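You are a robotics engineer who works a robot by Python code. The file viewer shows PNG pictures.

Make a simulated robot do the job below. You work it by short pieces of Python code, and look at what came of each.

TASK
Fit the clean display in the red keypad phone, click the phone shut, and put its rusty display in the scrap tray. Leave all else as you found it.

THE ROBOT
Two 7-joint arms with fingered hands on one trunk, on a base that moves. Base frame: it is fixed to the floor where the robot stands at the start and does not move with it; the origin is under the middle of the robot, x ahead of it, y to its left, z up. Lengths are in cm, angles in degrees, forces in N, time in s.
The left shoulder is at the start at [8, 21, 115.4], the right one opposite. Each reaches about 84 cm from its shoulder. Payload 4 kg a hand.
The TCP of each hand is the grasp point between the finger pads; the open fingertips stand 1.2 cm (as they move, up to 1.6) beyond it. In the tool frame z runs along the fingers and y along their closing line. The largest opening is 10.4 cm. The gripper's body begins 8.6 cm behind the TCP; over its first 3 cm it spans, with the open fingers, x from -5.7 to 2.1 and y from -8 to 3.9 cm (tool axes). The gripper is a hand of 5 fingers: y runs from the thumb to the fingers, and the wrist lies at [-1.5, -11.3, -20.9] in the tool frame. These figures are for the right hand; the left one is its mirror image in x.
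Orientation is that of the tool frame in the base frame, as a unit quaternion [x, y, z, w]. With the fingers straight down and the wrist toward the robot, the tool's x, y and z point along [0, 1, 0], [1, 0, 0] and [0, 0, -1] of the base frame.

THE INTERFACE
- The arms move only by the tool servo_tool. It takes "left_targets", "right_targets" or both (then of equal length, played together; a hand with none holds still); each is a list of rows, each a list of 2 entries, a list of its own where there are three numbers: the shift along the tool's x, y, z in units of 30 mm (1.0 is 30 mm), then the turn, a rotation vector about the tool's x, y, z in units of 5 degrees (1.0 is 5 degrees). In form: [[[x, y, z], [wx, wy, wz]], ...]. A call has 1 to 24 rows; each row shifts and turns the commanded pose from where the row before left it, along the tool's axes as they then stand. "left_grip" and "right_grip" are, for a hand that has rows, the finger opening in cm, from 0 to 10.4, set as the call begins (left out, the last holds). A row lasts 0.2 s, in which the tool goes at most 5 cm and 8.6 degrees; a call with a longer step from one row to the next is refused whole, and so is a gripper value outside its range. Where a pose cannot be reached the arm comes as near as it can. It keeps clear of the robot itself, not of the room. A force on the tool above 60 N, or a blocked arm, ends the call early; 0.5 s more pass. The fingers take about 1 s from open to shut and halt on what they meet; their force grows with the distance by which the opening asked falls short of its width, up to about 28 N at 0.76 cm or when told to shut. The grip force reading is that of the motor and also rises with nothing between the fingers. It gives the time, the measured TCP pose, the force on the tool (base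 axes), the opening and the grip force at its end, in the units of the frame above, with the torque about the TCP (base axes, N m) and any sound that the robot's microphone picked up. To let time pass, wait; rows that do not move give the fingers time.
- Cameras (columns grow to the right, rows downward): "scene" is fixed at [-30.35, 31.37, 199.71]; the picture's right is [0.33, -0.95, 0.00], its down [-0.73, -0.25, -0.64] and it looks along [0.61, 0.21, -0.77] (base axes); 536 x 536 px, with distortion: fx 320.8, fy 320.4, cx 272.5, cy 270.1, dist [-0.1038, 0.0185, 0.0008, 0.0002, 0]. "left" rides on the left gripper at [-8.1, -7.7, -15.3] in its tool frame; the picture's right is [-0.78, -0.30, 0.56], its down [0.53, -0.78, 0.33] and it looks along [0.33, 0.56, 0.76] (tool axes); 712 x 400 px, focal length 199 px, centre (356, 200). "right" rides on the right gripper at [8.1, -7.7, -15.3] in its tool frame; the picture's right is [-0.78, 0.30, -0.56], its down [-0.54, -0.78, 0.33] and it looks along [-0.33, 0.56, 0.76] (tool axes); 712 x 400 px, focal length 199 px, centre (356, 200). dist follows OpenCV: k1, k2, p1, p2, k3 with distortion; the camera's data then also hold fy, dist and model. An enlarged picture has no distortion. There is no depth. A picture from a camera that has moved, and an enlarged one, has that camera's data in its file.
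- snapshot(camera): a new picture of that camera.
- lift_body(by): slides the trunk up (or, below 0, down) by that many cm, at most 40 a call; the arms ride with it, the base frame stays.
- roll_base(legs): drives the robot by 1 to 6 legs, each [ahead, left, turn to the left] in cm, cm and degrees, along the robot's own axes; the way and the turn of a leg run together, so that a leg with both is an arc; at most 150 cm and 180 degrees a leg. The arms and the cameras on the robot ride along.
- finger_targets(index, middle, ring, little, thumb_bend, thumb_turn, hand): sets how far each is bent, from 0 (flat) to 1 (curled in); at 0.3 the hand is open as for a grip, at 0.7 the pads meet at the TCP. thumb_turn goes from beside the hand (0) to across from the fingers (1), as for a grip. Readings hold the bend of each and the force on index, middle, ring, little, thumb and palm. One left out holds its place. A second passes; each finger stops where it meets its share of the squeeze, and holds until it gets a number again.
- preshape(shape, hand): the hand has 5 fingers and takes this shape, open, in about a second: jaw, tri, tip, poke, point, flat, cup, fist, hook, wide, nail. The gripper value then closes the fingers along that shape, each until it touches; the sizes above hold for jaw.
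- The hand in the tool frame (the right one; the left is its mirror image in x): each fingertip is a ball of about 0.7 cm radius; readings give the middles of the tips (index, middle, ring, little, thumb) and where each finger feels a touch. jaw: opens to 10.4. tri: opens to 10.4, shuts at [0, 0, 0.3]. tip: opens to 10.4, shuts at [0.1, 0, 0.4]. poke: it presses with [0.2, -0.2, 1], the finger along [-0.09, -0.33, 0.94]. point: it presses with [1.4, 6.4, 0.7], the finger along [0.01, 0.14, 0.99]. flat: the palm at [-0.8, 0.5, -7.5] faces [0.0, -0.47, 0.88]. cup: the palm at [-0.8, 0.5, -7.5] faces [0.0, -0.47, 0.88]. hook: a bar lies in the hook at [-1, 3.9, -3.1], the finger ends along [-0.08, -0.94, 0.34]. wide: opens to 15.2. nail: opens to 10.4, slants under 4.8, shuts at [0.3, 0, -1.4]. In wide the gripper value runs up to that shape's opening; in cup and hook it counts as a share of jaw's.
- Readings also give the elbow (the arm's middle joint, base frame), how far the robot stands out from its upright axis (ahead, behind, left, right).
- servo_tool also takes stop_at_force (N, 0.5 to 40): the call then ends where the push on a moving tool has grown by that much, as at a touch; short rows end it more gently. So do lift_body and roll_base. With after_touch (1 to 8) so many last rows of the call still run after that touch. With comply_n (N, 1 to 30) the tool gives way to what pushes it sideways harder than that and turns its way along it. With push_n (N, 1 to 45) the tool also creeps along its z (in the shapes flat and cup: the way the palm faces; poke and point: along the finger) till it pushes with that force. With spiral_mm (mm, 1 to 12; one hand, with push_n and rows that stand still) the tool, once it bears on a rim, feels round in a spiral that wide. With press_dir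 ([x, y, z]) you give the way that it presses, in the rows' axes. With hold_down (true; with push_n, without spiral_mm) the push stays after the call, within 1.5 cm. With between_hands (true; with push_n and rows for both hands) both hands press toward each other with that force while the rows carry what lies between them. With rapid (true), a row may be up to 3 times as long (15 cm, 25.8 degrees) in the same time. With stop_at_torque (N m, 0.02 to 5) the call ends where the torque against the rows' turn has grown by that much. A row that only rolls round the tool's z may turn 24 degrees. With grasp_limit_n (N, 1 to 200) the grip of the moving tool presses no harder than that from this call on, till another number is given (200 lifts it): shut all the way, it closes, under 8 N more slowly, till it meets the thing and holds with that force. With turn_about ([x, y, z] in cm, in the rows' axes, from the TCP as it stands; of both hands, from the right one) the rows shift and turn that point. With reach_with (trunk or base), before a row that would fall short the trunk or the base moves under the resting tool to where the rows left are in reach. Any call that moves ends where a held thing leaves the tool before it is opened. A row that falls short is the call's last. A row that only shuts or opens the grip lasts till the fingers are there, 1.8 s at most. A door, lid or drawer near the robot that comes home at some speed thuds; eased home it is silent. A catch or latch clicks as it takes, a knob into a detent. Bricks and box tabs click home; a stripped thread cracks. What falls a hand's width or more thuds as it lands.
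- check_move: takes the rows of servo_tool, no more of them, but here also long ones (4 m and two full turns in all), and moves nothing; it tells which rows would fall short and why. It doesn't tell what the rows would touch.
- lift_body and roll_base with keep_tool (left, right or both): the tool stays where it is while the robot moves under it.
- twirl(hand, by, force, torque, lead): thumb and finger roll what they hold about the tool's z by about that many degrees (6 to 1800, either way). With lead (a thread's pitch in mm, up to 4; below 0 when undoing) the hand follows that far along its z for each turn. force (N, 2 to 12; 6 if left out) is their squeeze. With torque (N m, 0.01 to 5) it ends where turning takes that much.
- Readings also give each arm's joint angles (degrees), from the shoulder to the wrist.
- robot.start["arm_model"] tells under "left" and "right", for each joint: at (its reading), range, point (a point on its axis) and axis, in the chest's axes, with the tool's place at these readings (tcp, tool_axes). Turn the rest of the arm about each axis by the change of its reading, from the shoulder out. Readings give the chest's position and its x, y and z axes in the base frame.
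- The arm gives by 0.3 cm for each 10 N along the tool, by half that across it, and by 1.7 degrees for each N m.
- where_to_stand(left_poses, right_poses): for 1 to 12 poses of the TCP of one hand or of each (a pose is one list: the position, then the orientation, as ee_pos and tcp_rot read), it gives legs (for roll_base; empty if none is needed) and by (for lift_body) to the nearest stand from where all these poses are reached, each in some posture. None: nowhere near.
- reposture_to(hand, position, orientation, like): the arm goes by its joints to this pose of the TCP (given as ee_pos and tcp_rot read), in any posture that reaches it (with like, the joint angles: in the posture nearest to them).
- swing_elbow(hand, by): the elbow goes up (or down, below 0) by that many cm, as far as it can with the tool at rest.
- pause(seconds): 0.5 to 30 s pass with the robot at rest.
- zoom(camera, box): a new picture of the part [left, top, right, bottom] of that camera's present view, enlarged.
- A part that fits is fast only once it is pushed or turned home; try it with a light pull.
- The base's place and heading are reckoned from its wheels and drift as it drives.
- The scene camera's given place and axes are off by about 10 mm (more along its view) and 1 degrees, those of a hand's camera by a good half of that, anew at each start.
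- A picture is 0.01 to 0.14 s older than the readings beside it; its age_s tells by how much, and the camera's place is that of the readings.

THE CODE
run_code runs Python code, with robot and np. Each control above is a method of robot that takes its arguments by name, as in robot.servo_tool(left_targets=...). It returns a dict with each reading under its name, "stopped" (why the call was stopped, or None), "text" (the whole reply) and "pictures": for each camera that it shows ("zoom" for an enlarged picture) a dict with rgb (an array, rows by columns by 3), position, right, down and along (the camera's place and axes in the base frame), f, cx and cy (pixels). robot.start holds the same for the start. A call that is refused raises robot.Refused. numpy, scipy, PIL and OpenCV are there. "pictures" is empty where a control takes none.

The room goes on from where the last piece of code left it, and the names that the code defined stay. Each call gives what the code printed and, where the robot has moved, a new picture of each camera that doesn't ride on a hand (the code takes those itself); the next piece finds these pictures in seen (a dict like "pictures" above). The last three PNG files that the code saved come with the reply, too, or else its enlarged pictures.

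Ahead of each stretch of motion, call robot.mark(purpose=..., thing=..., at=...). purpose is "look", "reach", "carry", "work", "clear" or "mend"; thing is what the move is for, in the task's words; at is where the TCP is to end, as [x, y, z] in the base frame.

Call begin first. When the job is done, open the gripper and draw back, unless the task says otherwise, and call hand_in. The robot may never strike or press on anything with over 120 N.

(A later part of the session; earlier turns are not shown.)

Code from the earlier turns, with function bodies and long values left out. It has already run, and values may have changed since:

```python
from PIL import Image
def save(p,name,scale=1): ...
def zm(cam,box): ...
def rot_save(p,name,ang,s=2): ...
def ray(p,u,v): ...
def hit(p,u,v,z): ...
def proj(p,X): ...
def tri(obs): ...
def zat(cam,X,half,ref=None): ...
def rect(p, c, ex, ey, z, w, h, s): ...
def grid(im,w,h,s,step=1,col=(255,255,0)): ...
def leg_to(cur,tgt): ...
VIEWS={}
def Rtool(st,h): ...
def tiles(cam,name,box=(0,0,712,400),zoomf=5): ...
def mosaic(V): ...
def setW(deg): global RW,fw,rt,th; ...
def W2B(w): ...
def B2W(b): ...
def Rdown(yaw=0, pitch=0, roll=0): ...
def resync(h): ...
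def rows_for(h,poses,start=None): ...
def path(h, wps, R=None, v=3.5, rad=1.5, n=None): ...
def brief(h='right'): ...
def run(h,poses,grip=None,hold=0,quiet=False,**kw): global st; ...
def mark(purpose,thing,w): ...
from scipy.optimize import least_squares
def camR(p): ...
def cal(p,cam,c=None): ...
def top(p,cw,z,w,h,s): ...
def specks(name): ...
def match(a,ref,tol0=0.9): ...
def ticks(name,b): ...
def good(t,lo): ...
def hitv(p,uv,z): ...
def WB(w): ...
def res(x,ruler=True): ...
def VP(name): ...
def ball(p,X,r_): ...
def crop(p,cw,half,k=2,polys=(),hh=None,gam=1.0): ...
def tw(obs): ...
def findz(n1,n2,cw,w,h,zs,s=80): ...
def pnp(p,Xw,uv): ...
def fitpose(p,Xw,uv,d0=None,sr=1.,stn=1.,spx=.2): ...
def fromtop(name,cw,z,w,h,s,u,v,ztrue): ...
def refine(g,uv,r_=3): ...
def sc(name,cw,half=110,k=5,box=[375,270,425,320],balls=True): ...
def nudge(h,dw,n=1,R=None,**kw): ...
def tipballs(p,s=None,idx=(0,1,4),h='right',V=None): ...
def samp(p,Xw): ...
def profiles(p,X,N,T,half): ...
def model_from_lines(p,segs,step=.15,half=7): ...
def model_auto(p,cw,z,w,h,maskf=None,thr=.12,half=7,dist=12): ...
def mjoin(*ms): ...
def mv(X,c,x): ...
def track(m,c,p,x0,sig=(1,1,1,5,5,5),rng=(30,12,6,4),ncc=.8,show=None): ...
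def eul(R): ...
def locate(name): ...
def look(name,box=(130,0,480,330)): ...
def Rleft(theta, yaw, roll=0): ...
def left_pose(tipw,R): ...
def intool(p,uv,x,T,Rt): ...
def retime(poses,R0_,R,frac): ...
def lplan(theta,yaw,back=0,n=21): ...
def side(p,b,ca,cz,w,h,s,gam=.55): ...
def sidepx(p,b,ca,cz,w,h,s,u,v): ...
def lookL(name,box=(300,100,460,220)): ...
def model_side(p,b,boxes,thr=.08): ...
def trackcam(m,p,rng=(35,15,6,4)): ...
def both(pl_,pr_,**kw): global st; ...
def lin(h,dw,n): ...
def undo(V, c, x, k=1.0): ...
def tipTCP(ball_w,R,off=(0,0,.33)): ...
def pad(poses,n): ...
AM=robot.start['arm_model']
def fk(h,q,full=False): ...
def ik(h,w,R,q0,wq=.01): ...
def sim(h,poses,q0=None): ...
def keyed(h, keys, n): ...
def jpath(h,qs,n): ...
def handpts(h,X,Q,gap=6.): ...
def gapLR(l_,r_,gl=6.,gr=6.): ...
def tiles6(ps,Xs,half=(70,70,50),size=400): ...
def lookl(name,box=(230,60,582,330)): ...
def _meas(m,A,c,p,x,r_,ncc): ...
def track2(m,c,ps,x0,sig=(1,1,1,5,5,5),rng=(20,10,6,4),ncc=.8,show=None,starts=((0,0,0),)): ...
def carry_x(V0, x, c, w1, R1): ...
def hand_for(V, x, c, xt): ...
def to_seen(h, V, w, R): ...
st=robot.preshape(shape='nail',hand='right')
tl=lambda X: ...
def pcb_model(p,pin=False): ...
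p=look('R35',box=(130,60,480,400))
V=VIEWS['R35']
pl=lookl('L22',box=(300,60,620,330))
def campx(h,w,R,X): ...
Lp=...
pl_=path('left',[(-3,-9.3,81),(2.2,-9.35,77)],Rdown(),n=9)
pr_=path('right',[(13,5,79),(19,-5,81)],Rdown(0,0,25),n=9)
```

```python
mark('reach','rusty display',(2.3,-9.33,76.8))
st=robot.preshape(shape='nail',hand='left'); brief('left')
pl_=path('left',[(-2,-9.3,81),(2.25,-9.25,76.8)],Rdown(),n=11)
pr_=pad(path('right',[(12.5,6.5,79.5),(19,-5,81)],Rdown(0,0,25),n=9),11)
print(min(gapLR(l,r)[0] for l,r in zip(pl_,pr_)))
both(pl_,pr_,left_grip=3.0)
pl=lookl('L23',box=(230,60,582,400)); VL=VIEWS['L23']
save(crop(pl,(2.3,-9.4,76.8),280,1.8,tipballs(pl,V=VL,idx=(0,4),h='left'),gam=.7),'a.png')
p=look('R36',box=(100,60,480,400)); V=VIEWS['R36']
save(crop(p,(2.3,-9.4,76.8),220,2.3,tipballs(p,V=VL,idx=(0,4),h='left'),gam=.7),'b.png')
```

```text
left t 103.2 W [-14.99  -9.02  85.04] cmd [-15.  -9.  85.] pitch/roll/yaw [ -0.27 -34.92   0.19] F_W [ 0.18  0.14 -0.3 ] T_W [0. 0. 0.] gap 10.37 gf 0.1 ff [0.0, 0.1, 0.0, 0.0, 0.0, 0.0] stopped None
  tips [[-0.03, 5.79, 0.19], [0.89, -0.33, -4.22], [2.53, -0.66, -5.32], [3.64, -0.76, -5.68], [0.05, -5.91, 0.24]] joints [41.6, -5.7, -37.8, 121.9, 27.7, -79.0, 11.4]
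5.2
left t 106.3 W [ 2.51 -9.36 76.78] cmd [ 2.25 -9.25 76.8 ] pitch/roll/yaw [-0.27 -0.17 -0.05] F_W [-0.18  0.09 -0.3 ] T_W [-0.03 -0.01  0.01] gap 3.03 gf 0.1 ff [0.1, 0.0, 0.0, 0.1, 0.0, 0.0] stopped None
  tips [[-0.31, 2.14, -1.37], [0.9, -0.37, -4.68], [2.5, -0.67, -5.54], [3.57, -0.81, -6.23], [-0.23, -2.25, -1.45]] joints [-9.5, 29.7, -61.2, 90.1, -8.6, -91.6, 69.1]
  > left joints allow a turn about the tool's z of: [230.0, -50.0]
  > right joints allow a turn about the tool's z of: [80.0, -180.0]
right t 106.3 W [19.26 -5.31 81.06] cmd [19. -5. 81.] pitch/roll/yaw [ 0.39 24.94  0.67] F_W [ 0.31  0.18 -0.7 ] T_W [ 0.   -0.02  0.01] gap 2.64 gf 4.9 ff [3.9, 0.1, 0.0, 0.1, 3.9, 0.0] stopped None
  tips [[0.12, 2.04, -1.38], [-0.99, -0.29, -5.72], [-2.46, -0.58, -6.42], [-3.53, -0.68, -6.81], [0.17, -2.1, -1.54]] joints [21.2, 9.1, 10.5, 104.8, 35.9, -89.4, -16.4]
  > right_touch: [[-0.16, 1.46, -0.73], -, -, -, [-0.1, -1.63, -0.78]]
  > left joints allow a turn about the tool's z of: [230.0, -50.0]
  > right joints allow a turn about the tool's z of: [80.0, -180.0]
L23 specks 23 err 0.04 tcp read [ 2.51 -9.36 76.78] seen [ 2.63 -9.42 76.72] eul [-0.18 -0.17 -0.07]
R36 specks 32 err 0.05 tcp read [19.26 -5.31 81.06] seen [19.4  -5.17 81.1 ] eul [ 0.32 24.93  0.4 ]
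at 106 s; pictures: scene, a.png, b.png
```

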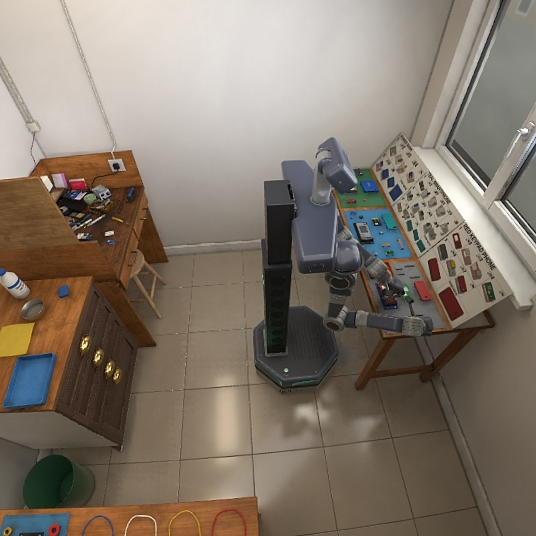

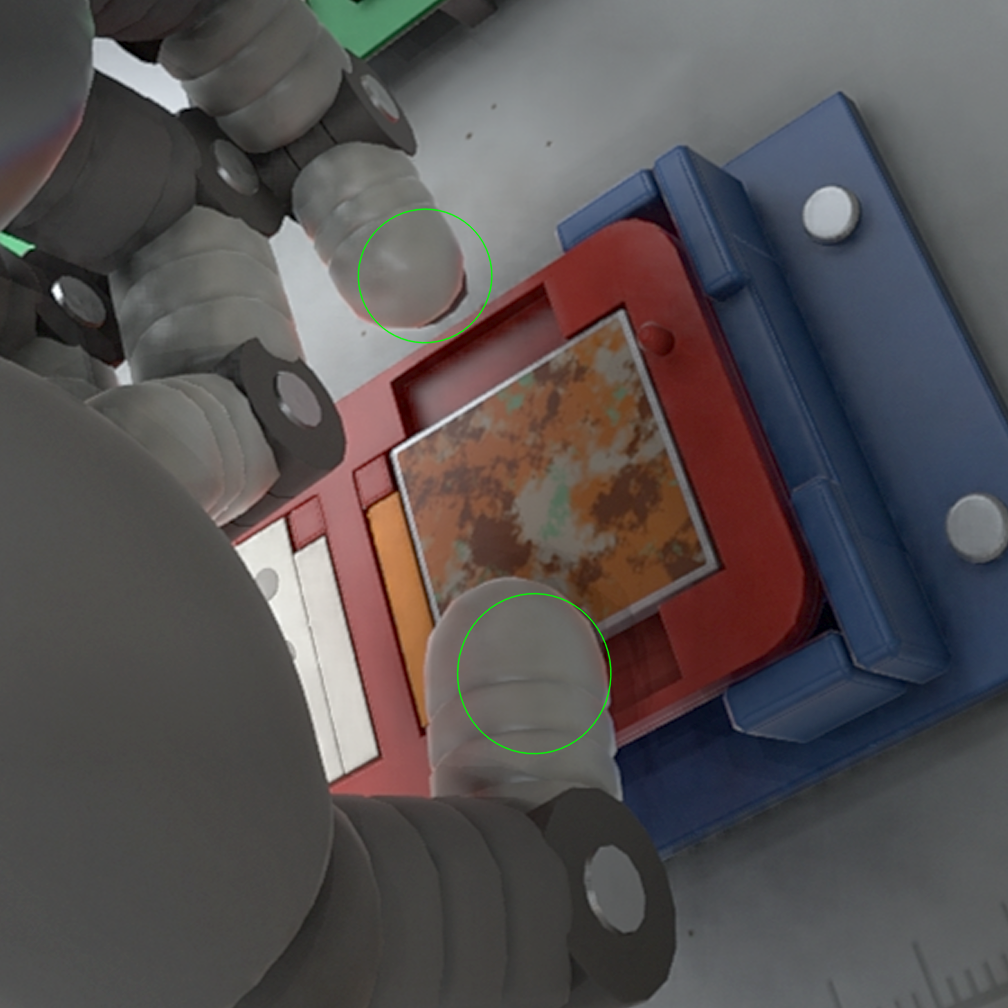

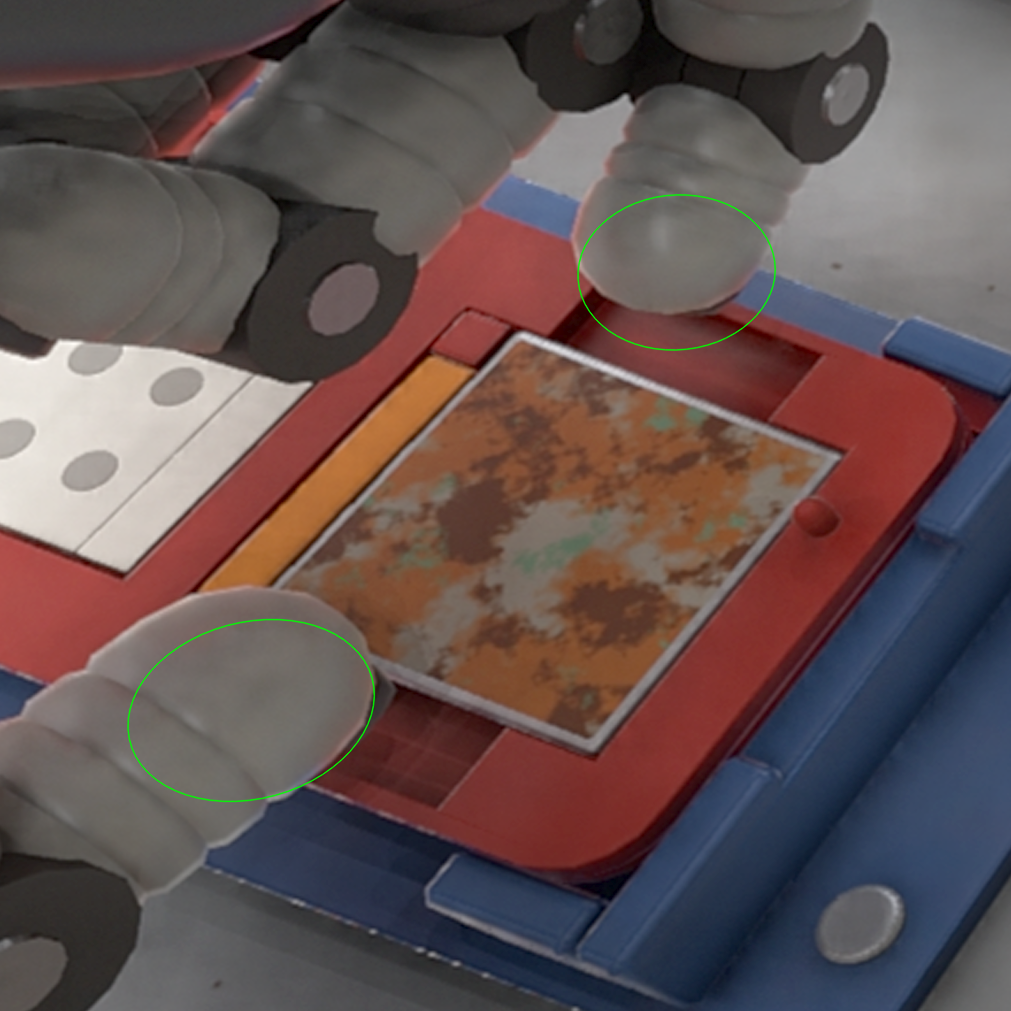

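```python
qa=crop(pl,(2.3,-9.4,76.8),280,1.8); qb=crop(p,(2.3,-9.4,76.8),220,2.3)
def fitball(obs,x0,r=None):
    def f(x):
        o=[]
        for q,pts in obs:
            for u,v in pts:
                d=ray(q,u,v); o.append(np.linalg.norm(np.cross(W2B(x[:3])-q['position'],d))-(x[3] if r is None else r))
        return np.r_[o,(x[3]-.7)*.05]
    so=least_squares(f,np.r_[x0,.7]); return so.x,np.round(so.fun,2)
oi=[(qa,[(464,260),(455,295),(425,323),(400,328),(370,322),(345,303),(331,275)]),(qb,[(574,238),(585,277),(620,303),(670,314),(720,303),(750,278)])]
ot=[(qa,[(513,577),(470,588),(440,620),(560,591),(588,620)]),(qb,[(255,587),(310,595),(350,622),(370,660),(368,700),(345,745)])]
for o,i in ((oi,0),(ot,4)):
    x0=B2W(W2B(VL['tcp'])+VL['R']@np.array(st['left_fingertips'][i]))
    for r_ in (None,.7):
        x,e=fitball(o,x0,r_); print(i,x0,x,e,'tool',VL['R'].T@RW@(x[:3]-VL['tcp']))
save(crop(pl,(2.8,-7.6,77.5),70,7,gam=.6),'a.png'); save(crop(p,(2.8,-11.0,77.6),70,7,gam=.6),'b.png'); save(crop(p,(2.8,-7.6,77.5),70,7,gam=.6),'c.png')
```

```text
0 [ 2.94 -7.28 78.09] [ 2.75 -7.02 78.21  0.7 ] [-0.   -0.    0.01 -0.   -0.01  0.    0.01 -0.02  0.   -0.    0.01  0.01 -0.01  0.  ] tool [-0.12  2.39 -1.49]
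0 [ 2.94 -7.28 78.09] [ 2.74 -7.03 78.21  0.7 ] [-0.   -0.    0.01 -0.   -0.    0.    0.02 -0.01  0.   -0.    0.01  0.01 -0.01  0.  ] tool [-0.12  2.39 -1.49]
4 [  2.85 -11.67  78.18] [  2.77 -11.63  78.37   0.81] [ 0.    0.01 -0.01 -0.   -0.01  0.    0.01 -0.   -0.01 -0.01  0.02  0.01] tool [-0.14 -2.21 -1.64]
4 [  2.85 -11.67  78.18] [  2.86 -11.51  78.4    0.7 ] [-0.03  0.01  0.05 -0.02  0.02  0.04  0.01 -0.02 -0.02  0.01  0.09  0.  ] tool [-0.24 -2.09 -1.68]
at 106 s; pictures: a.png, b.png, c.png
```

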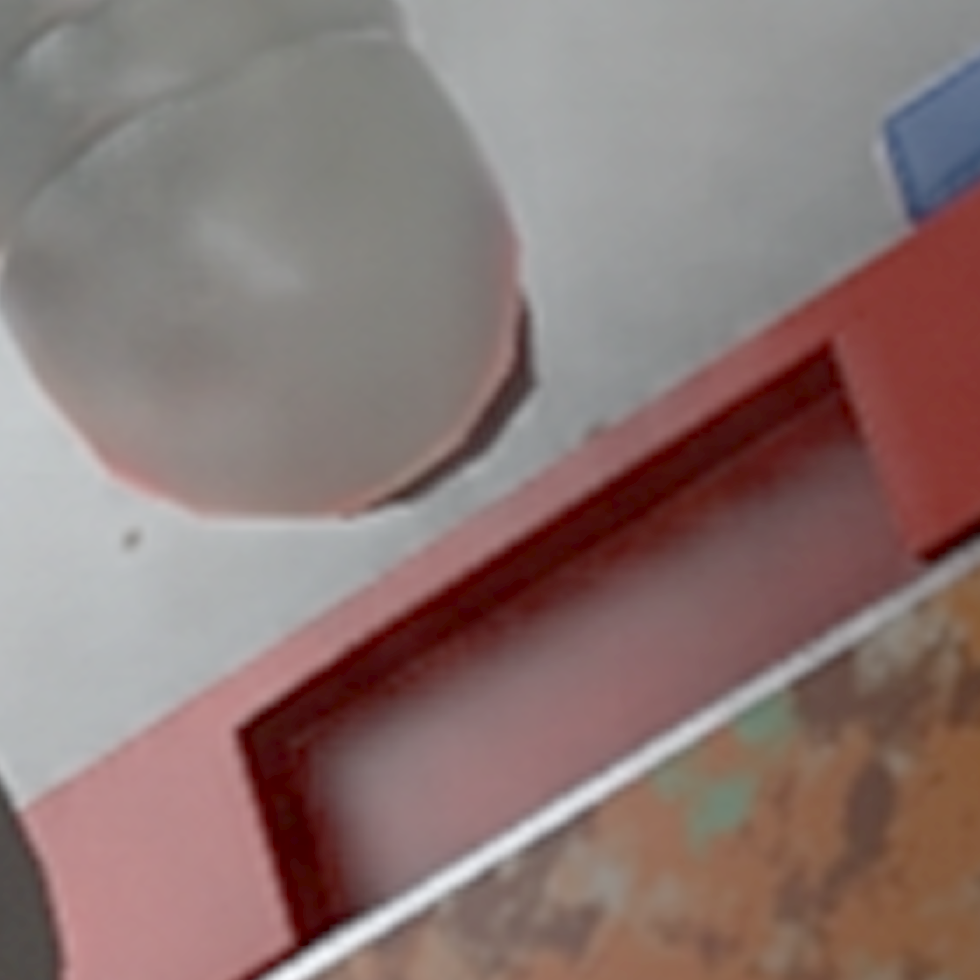

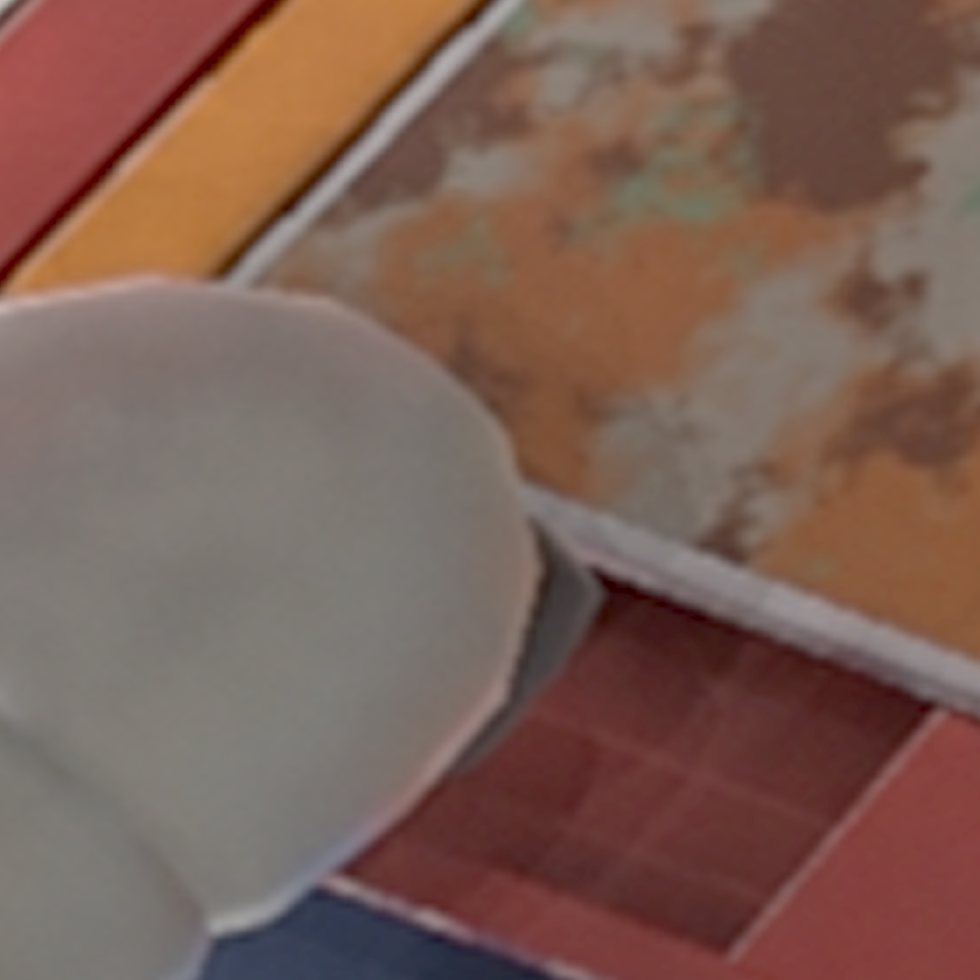

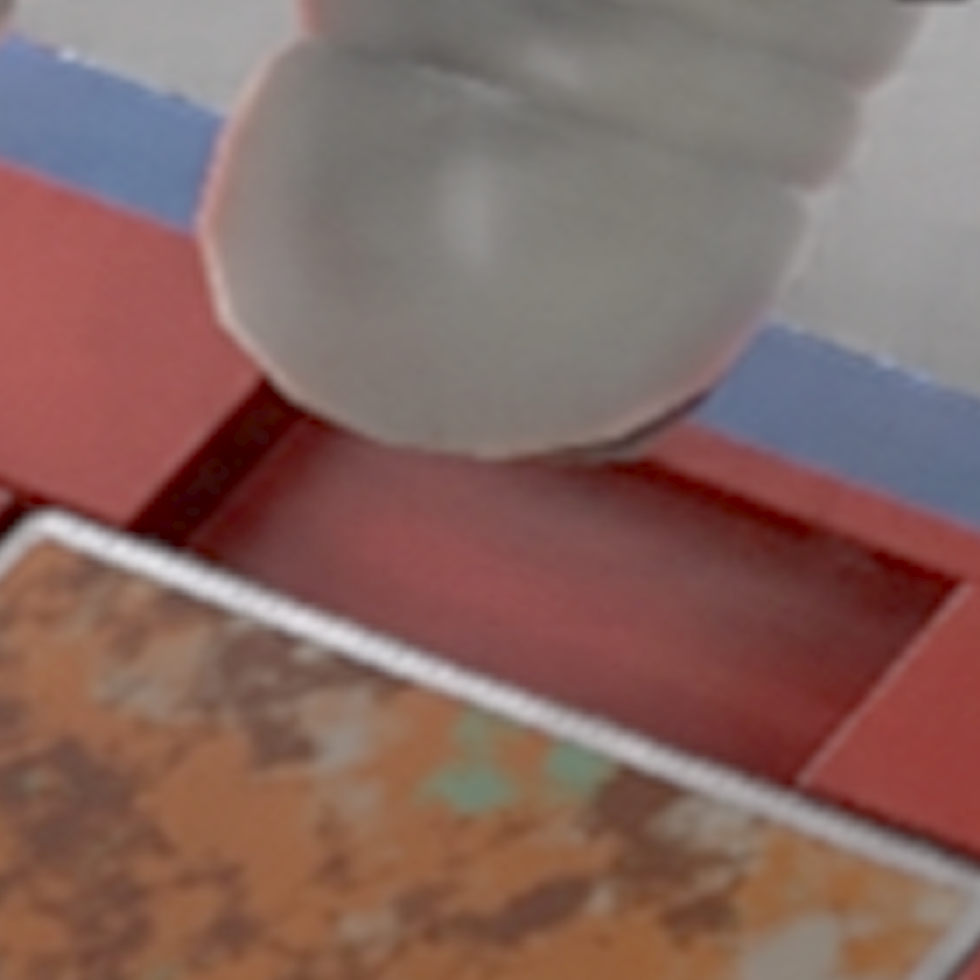

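```python
def onz(q,u,v,z):
    d=ray(q,u,v); return B2W(q['position']+d*(z-q['position'][2])/d[2])
q1=crop(pl,(2.8,-7.6,77.5),70,7); q2=crop(p,(2.8,-11.0,77.6),70,7); q3=crop(p,(2.8,-7.6,77.5),70,7)
for z in (77.4,77.5):
    print(z,'idx L',[onz(q1,*uv,z) for uv in [(525,295),(537,380),(470,465),(350,517)]])
    print(z,'idx R',[onz(q3,*uv,z) for uv in [(705,400),(635,455),(540,462)]])
    print(z,'thumb R',[onz(q2,*uv,z) for uv in [(603,595),(540,525),(575,660),(460,770)]])
# rusty glass corners from both views
ca=[(391,453),(625,308),(719,566)]; cb=[(518,332),(843,455),(597,752)]
for A_,B_ in zip(ca,cb): print(tw([(qa,*A_),(qb,*B_)]))
ia=top(pl,(2.4,-9.4),76.38,7,7,110); ib=top(p,(2.4,-9.4),76.38,7,7,110)
Image.fromarray(np.hstack([grid(ia,7,7,110),grid(ib,7,7,110)])).save('a.png')
print(findz('L23','R36',(2.9,-9.2),2,2,np.arange(76.1,76.7,.02)))
```

```text
77.4 idx L [array([ 3.04, -7.04, 77.4 ]), array([ 2.99, -7.3 , 77.4 ]), array([ 2.7 , -7.42, 77.4 ]), array([ 2.29, -7.34, 77.4 ])]
77.4 idx R [array([ 3.03, -7.09, 77.4 ]), array([ 2.98, -7.32, 77.4 ]), array([ 2.76, -7.44, 77.4 ])]
77.4 thumb R [array([  3.1 , -11.12,  77.4 ]), array([  2.82, -11.02,  77.4 ]), array([  3.17, -11.29,  77.4 ]), array([  3.13, -11.63,  77.4 ])]
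77.5 idx L [array([ 3.09, -7.11, 77.5 ]), array([ 3.04, -7.37, 77.5 ]), array([ 2.76, -7.48, 77.5 ]), array([ 2.35, -7.41, 77.5 ])]
77.5 idx R [array([ 3.11, -7.12, 77.5 ]), array([ 3.05, -7.35, 77.5 ]), array([ 2.84, -7.47, 77.5 ])]
77.5 thumb R [array([  3.18, -11.13,  77.5 ]), array([  2.9 , -11.03,  77.5 ]), array([  3.24, -11.3 ,  77.5 ]), array([  3.2 , -11.64,  77.5 ])]
(array([ 0.78, -7.84, 76.28]), array([0., 0.]))
(array([ 4.15, -7.84, 76.25]), array([0.01, 0.01]))
(array([  4.11, -10.91,  76.24]), array([0., 0.]))
(np.float64(76.31999999999995), np.float64(0.9654149944440452))
at 106 s; pictures: a.png
```

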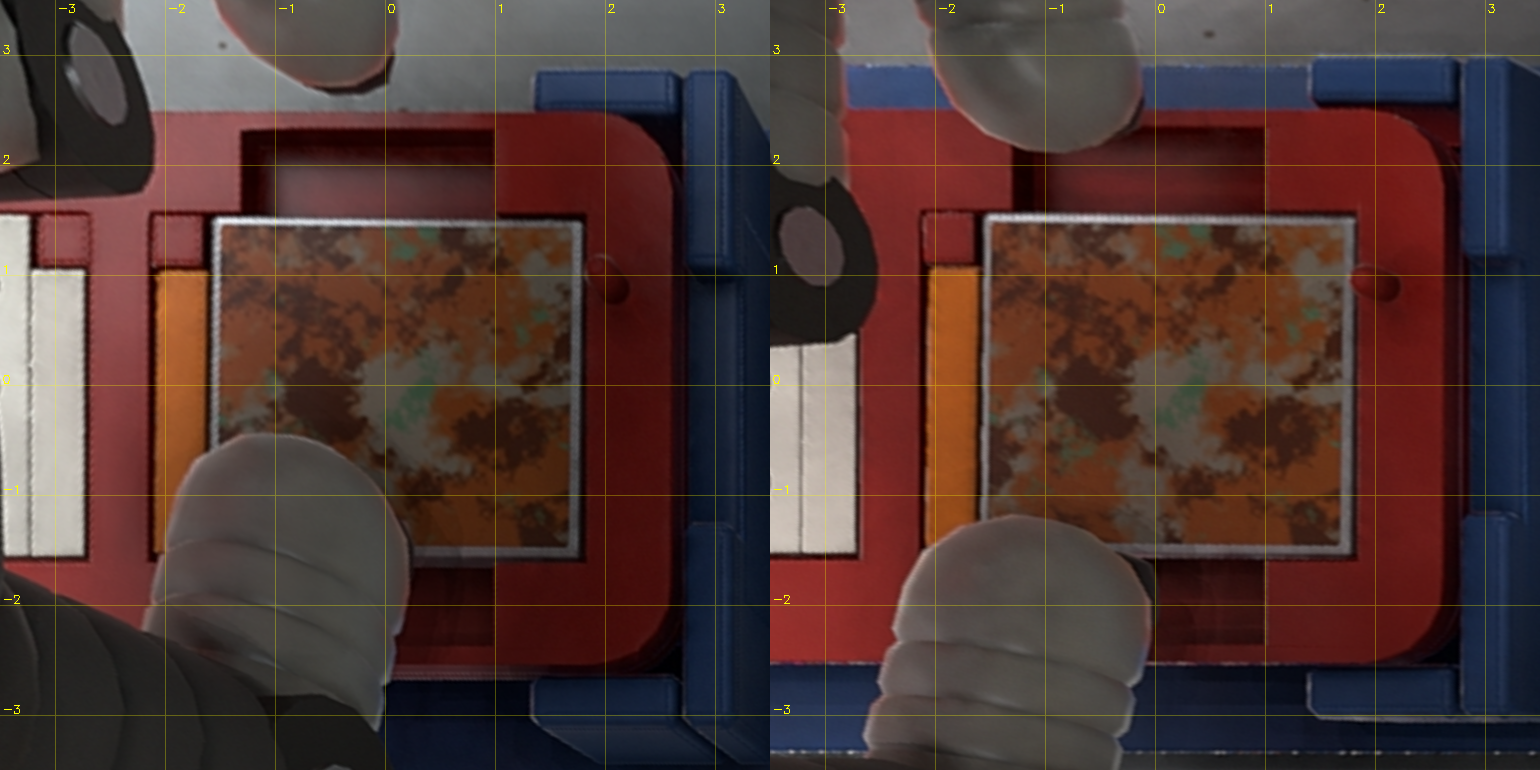

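```python
mark('reach','rusty display',(2.21,-9.55,75.5))
w,R=to_seen('left',VL,(2.21,-9.55,75.87),Rdown())
run('left',path('left',[w],R,n=3),grip=2.8,hold=2,grasp_limit_n=5)
pl=lookl('L24',box=(230,60,582,400)); VL=VIEWS['L24']
p=look('R37',box=(100,60,480,400)); V=VIEWS['R37']
BI=np.array([-0.12,2.29,-1.49]);BT=np.array([-0.14,-2.11,-1.64])
def lballs(q,VL,bi=BI,bt=BT): return [ball(q,W2B(VL['tcp'])+VL['R']@bi,.7),ball(q,W2B(VL['tcp'])+VL['R']@bt,.81)]
save(crop(pl,(2.3,-9.4,76.8),200,2.5,lballs(pl,VL),gam=.7),'a.png')
save(crop(p,(2.3,-9.4,76.8),170,3,lballs(p,VL),gam=.7),'b.png')
```

```text
left t 107.4 W [ 1.95 -9.36 75.88] cmd [ 1.83 -9.38 75.95] pitch/roll/yaw [-0.27 -0.17 -0.05] F_W [ 0.08  0.4  -0.1 ] T_W [-0.01  0.03  0.02] gap 2.83 gf 0.0 ff [0.1, 0.0, 0.0, 0.1, 0.0, 0.0] stopped None
  tips [[-0.26, 2.05, -1.42], [0.9, -0.37, -4.68], [2.5, -0.67, -5.54], [3.69, -0.78, -6.21], [-0.21, -2.17, -1.53]] joints [-8.0, 28.0, -61.9, 89.9, -9.8, -90.0, 68.8]
  > left_mean force: [-0.09, 0.13, -0.04]
  > left joints allow a turn about the tool's z of: [230.0, -50.0]
L24 specks 23 err 0.05 tcp read [ 1.95 -9.36 75.88] seen [ 2.14 -9.53 75.74] eul [-0.2  -0.18 -0.1 ]
R37 specks 33 err 0.04 tcp read [19.25 -5.3  81.06] seen [19.4  -5.17 81.1 ] eul [ 0.31 24.92  0.4 ]
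at 107 s; pictures: scene, a.png, b.png
```

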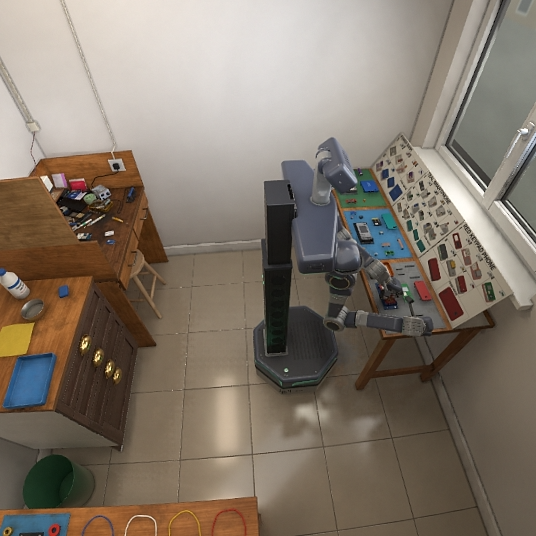

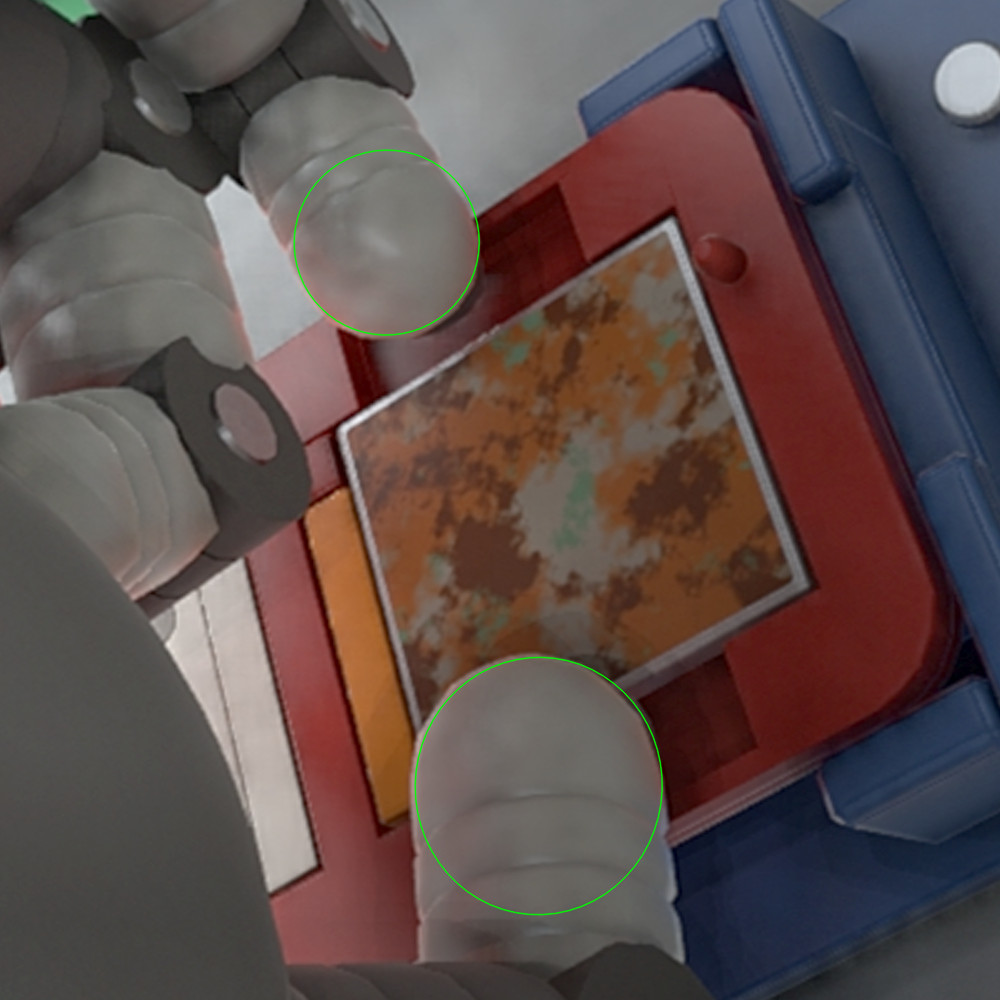

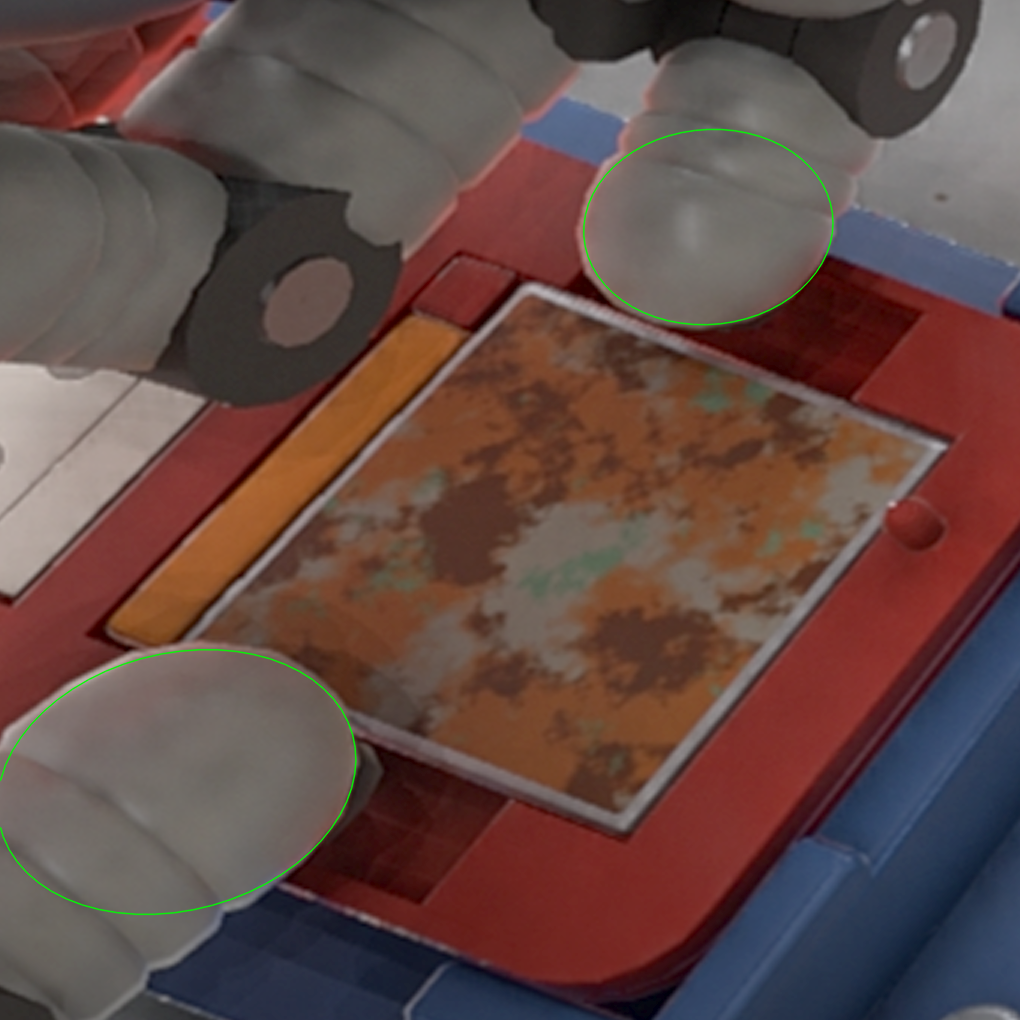

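```python
nudge('left',(0,0,-0.4),4,stop_at_force=1.5)
pl=lookl('L25',box=(230,60,582,400)); VL=VIEWS['L25']
p=look('R38',box=(100,60,480,400)); V=VIEWS['R38']
save(crop(pl,(2.3,-9.4,76.8),200,2.5,lballs(pl,VL),gam=.7),'a.png')
save(crop(p,(2.3,-9.4,76.8),170,3,lballs(p,VL),gam=.7),'b.png')
```

```text
left t 108.9 W [ 1.9  -9.45 75.69] cmd [ 1.9  -9.45 75.69] pitch/roll/yaw [-0.27 -0.17 -0.05] F_W [ 0.06 -0.8   1.6 ] T_W [ 0.03 -0.03 -0.02] gap 2.81 gf 0.1 ff [0.7, 0.2, 0.1, 0.1, 0.0, 0.0] stopped stopped in row 4 (left hand): the force on the tool changed by as much as was asked; the commanded pose now lies on the row's line, as far along as the tool got
  tips [[-0.26, 2.05, -1.42], [0.9, -0.37, -4.68], [2.5, -0.67, -5.54], [3.69, -0.78, -6.21], [-0.21, -2.17, -1.53]] joints [-7.9, 27.7, -62.0, 89.8, -10.1, -89.6, 68.8]
  > left_touch: [[-0.45, 2.4, -0.68], -, -, -, -]
  > left joints allow a turn about the tool's z of: [230.0, -50.0]
  > stopped in row 4 (left hand): the force on the tool changed by as much as was asked; the commanded pose now lies on the row's line, as far along as the tool got
L25 specks 23 err 0.05 tcp read [ 1.9  -9.45 75.69] seen [ 2.08 -9.54 75.55] eul [-0.16 -0.18 -0.09]
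R38 specks 32 err 0.04 tcp read [19.25 -5.31 81.06] seen [19.39 -5.18 81.1 ] eul [ 0.32 24.93  0.4 ]
at 109 s; pictures: scene, a.png, b.png
```

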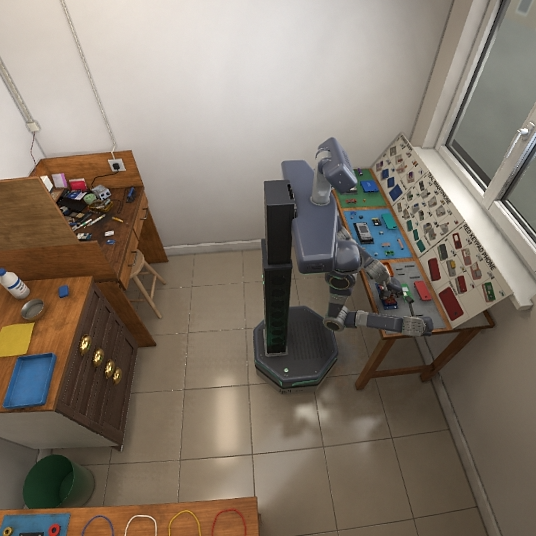

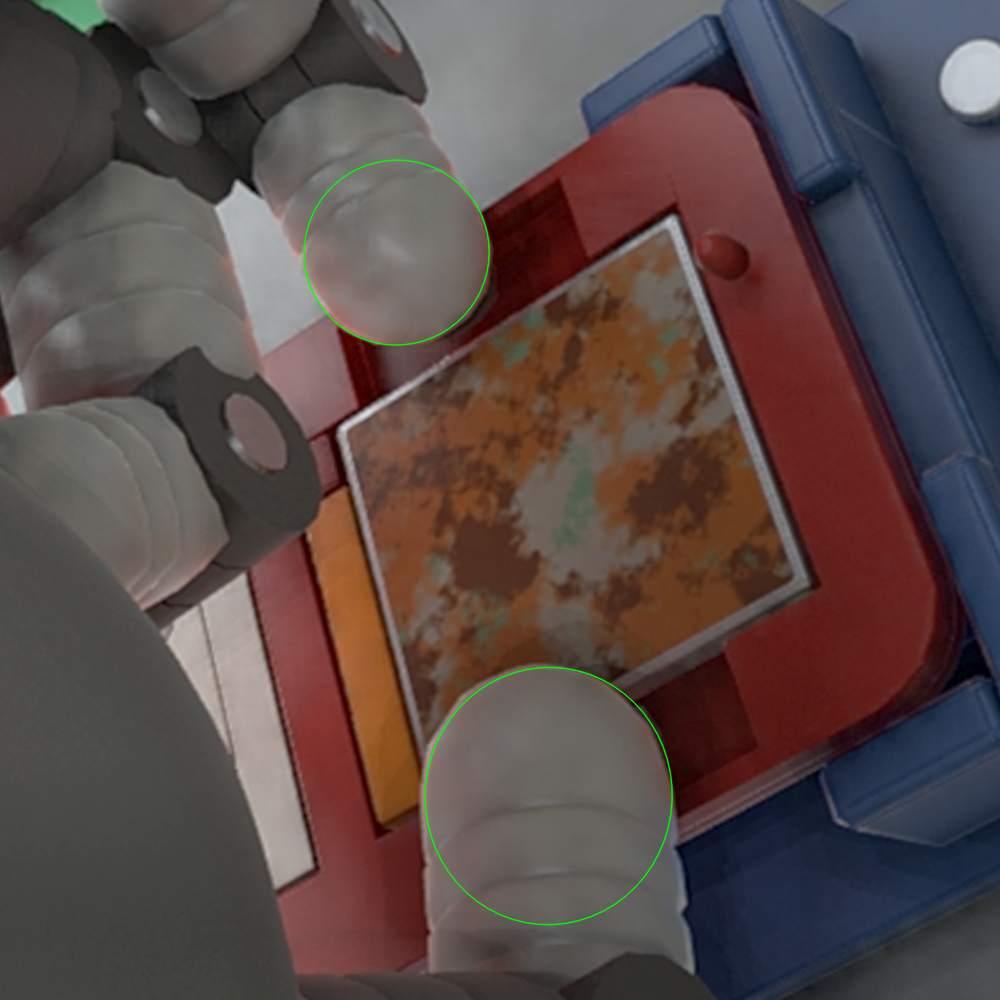

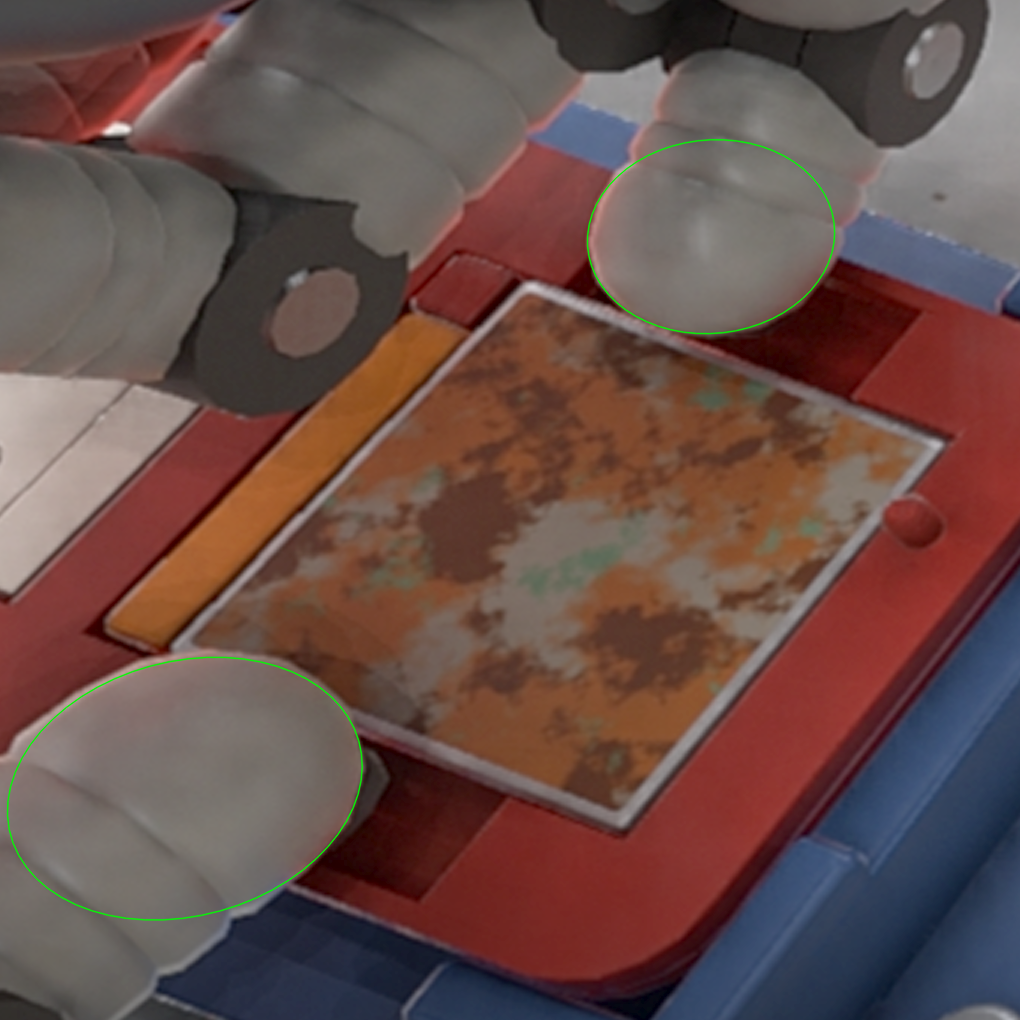

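```python
mark('work','rusty display',(2.1,-9.54,75.45))
nudge('left',(0,0,0),2,R=Rdown(0,0.8,0),push_n=2.5)
run('left',[],hold=1,grip=0,push_n=2.5,grasp_limit_n=5)
pl=lookl('L26',box=(230,60,582,400)); VL=VIEWS['L26']
p=look('R39',box=(100,60,480,400)); V=VIEWS['R39']
save(crop(pl,(2.3,-9.4,76.8),200,2.5,lballs(pl,VL),gam=.7),'a.png')
save(crop(p,(2.3,-9.4,76.8),170,3,lballs(p,VL),gam=.7),'b.png')
```

```text
left t 109.5 W [ 1.92 -9.26 75.55] cmd [ 1.92 -9.26 75.55] pitch/roll/yaw [ 0.86  0.16 -0.04] F_W [-0.28  0.58  2.2 ] T_W [ 0.07 -0.02  0.01] gap 2.84 gf 0.1 ff [1.8, 0.0, 0.0, 0.0, 0.5, 0.0] stopped None
  tips [[-0.26, 2.05, -1.42], [0.9, -0.37, -4.68], [2.5, -0.67, -5.54], [3.69, -0.78, -6.21], [-0.21, -2.17, -1.53]] joints [-8.2, 27.5, -62.5, 89.6, -11.4, -89.5, 69.4]
  > left_touch: [[-0.48, 2.26, -0.72], -, -, -, [0.13, -2.39, -0.83]]
  > left joints allow a turn about the tool's z of: [230.0, -50.0]
left t 110.2 W [ 1.94 -9.22 75.52] cmd [ 1.94 -9.22 75.52] pitch/roll/yaw [ 0.88  0.27 -0.04] F_W [-0.91  1.1   2.5 ] T_W [0.07 0.01 0.  ] gap 2.31 gf 0.1 ff [2.0, 0.0, 0.0, 0.1, 0.7, 0.1] stopped None
  tips [[-0.23, 1.87, -1.38], [0.9, -0.37, -4.68], [2.5, -0.67, -5.54], [3.69, -0.78, -6.21], [-0.17, -1.59, -1.63]] joints [-8.3, 27.6, -62.5, 89.5, -11.4, -89.6, 69.5]
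  > left_touch: [[-0.35, 2.07, -0.69], -, -, -, [-0.15, -1.63, -0.81]]
  > left joints allow a turn about the tool's z of: [230.0, -50.0]
L26 specks 24 err 0.04 tcp read [ 1.94 -9.22 75.52] seen [ 2.14 -9.45 75.47] eul [ 0.94  0.24 -0.02]
R39 specks 32 err 0.04 tcp read [19.25 -5.3  81.06] seen [19.39 -5.15 81.09] eul [ 0.32 24.92  0.4 ]
at 110 s; pictures: scene, a.png, b.png
```

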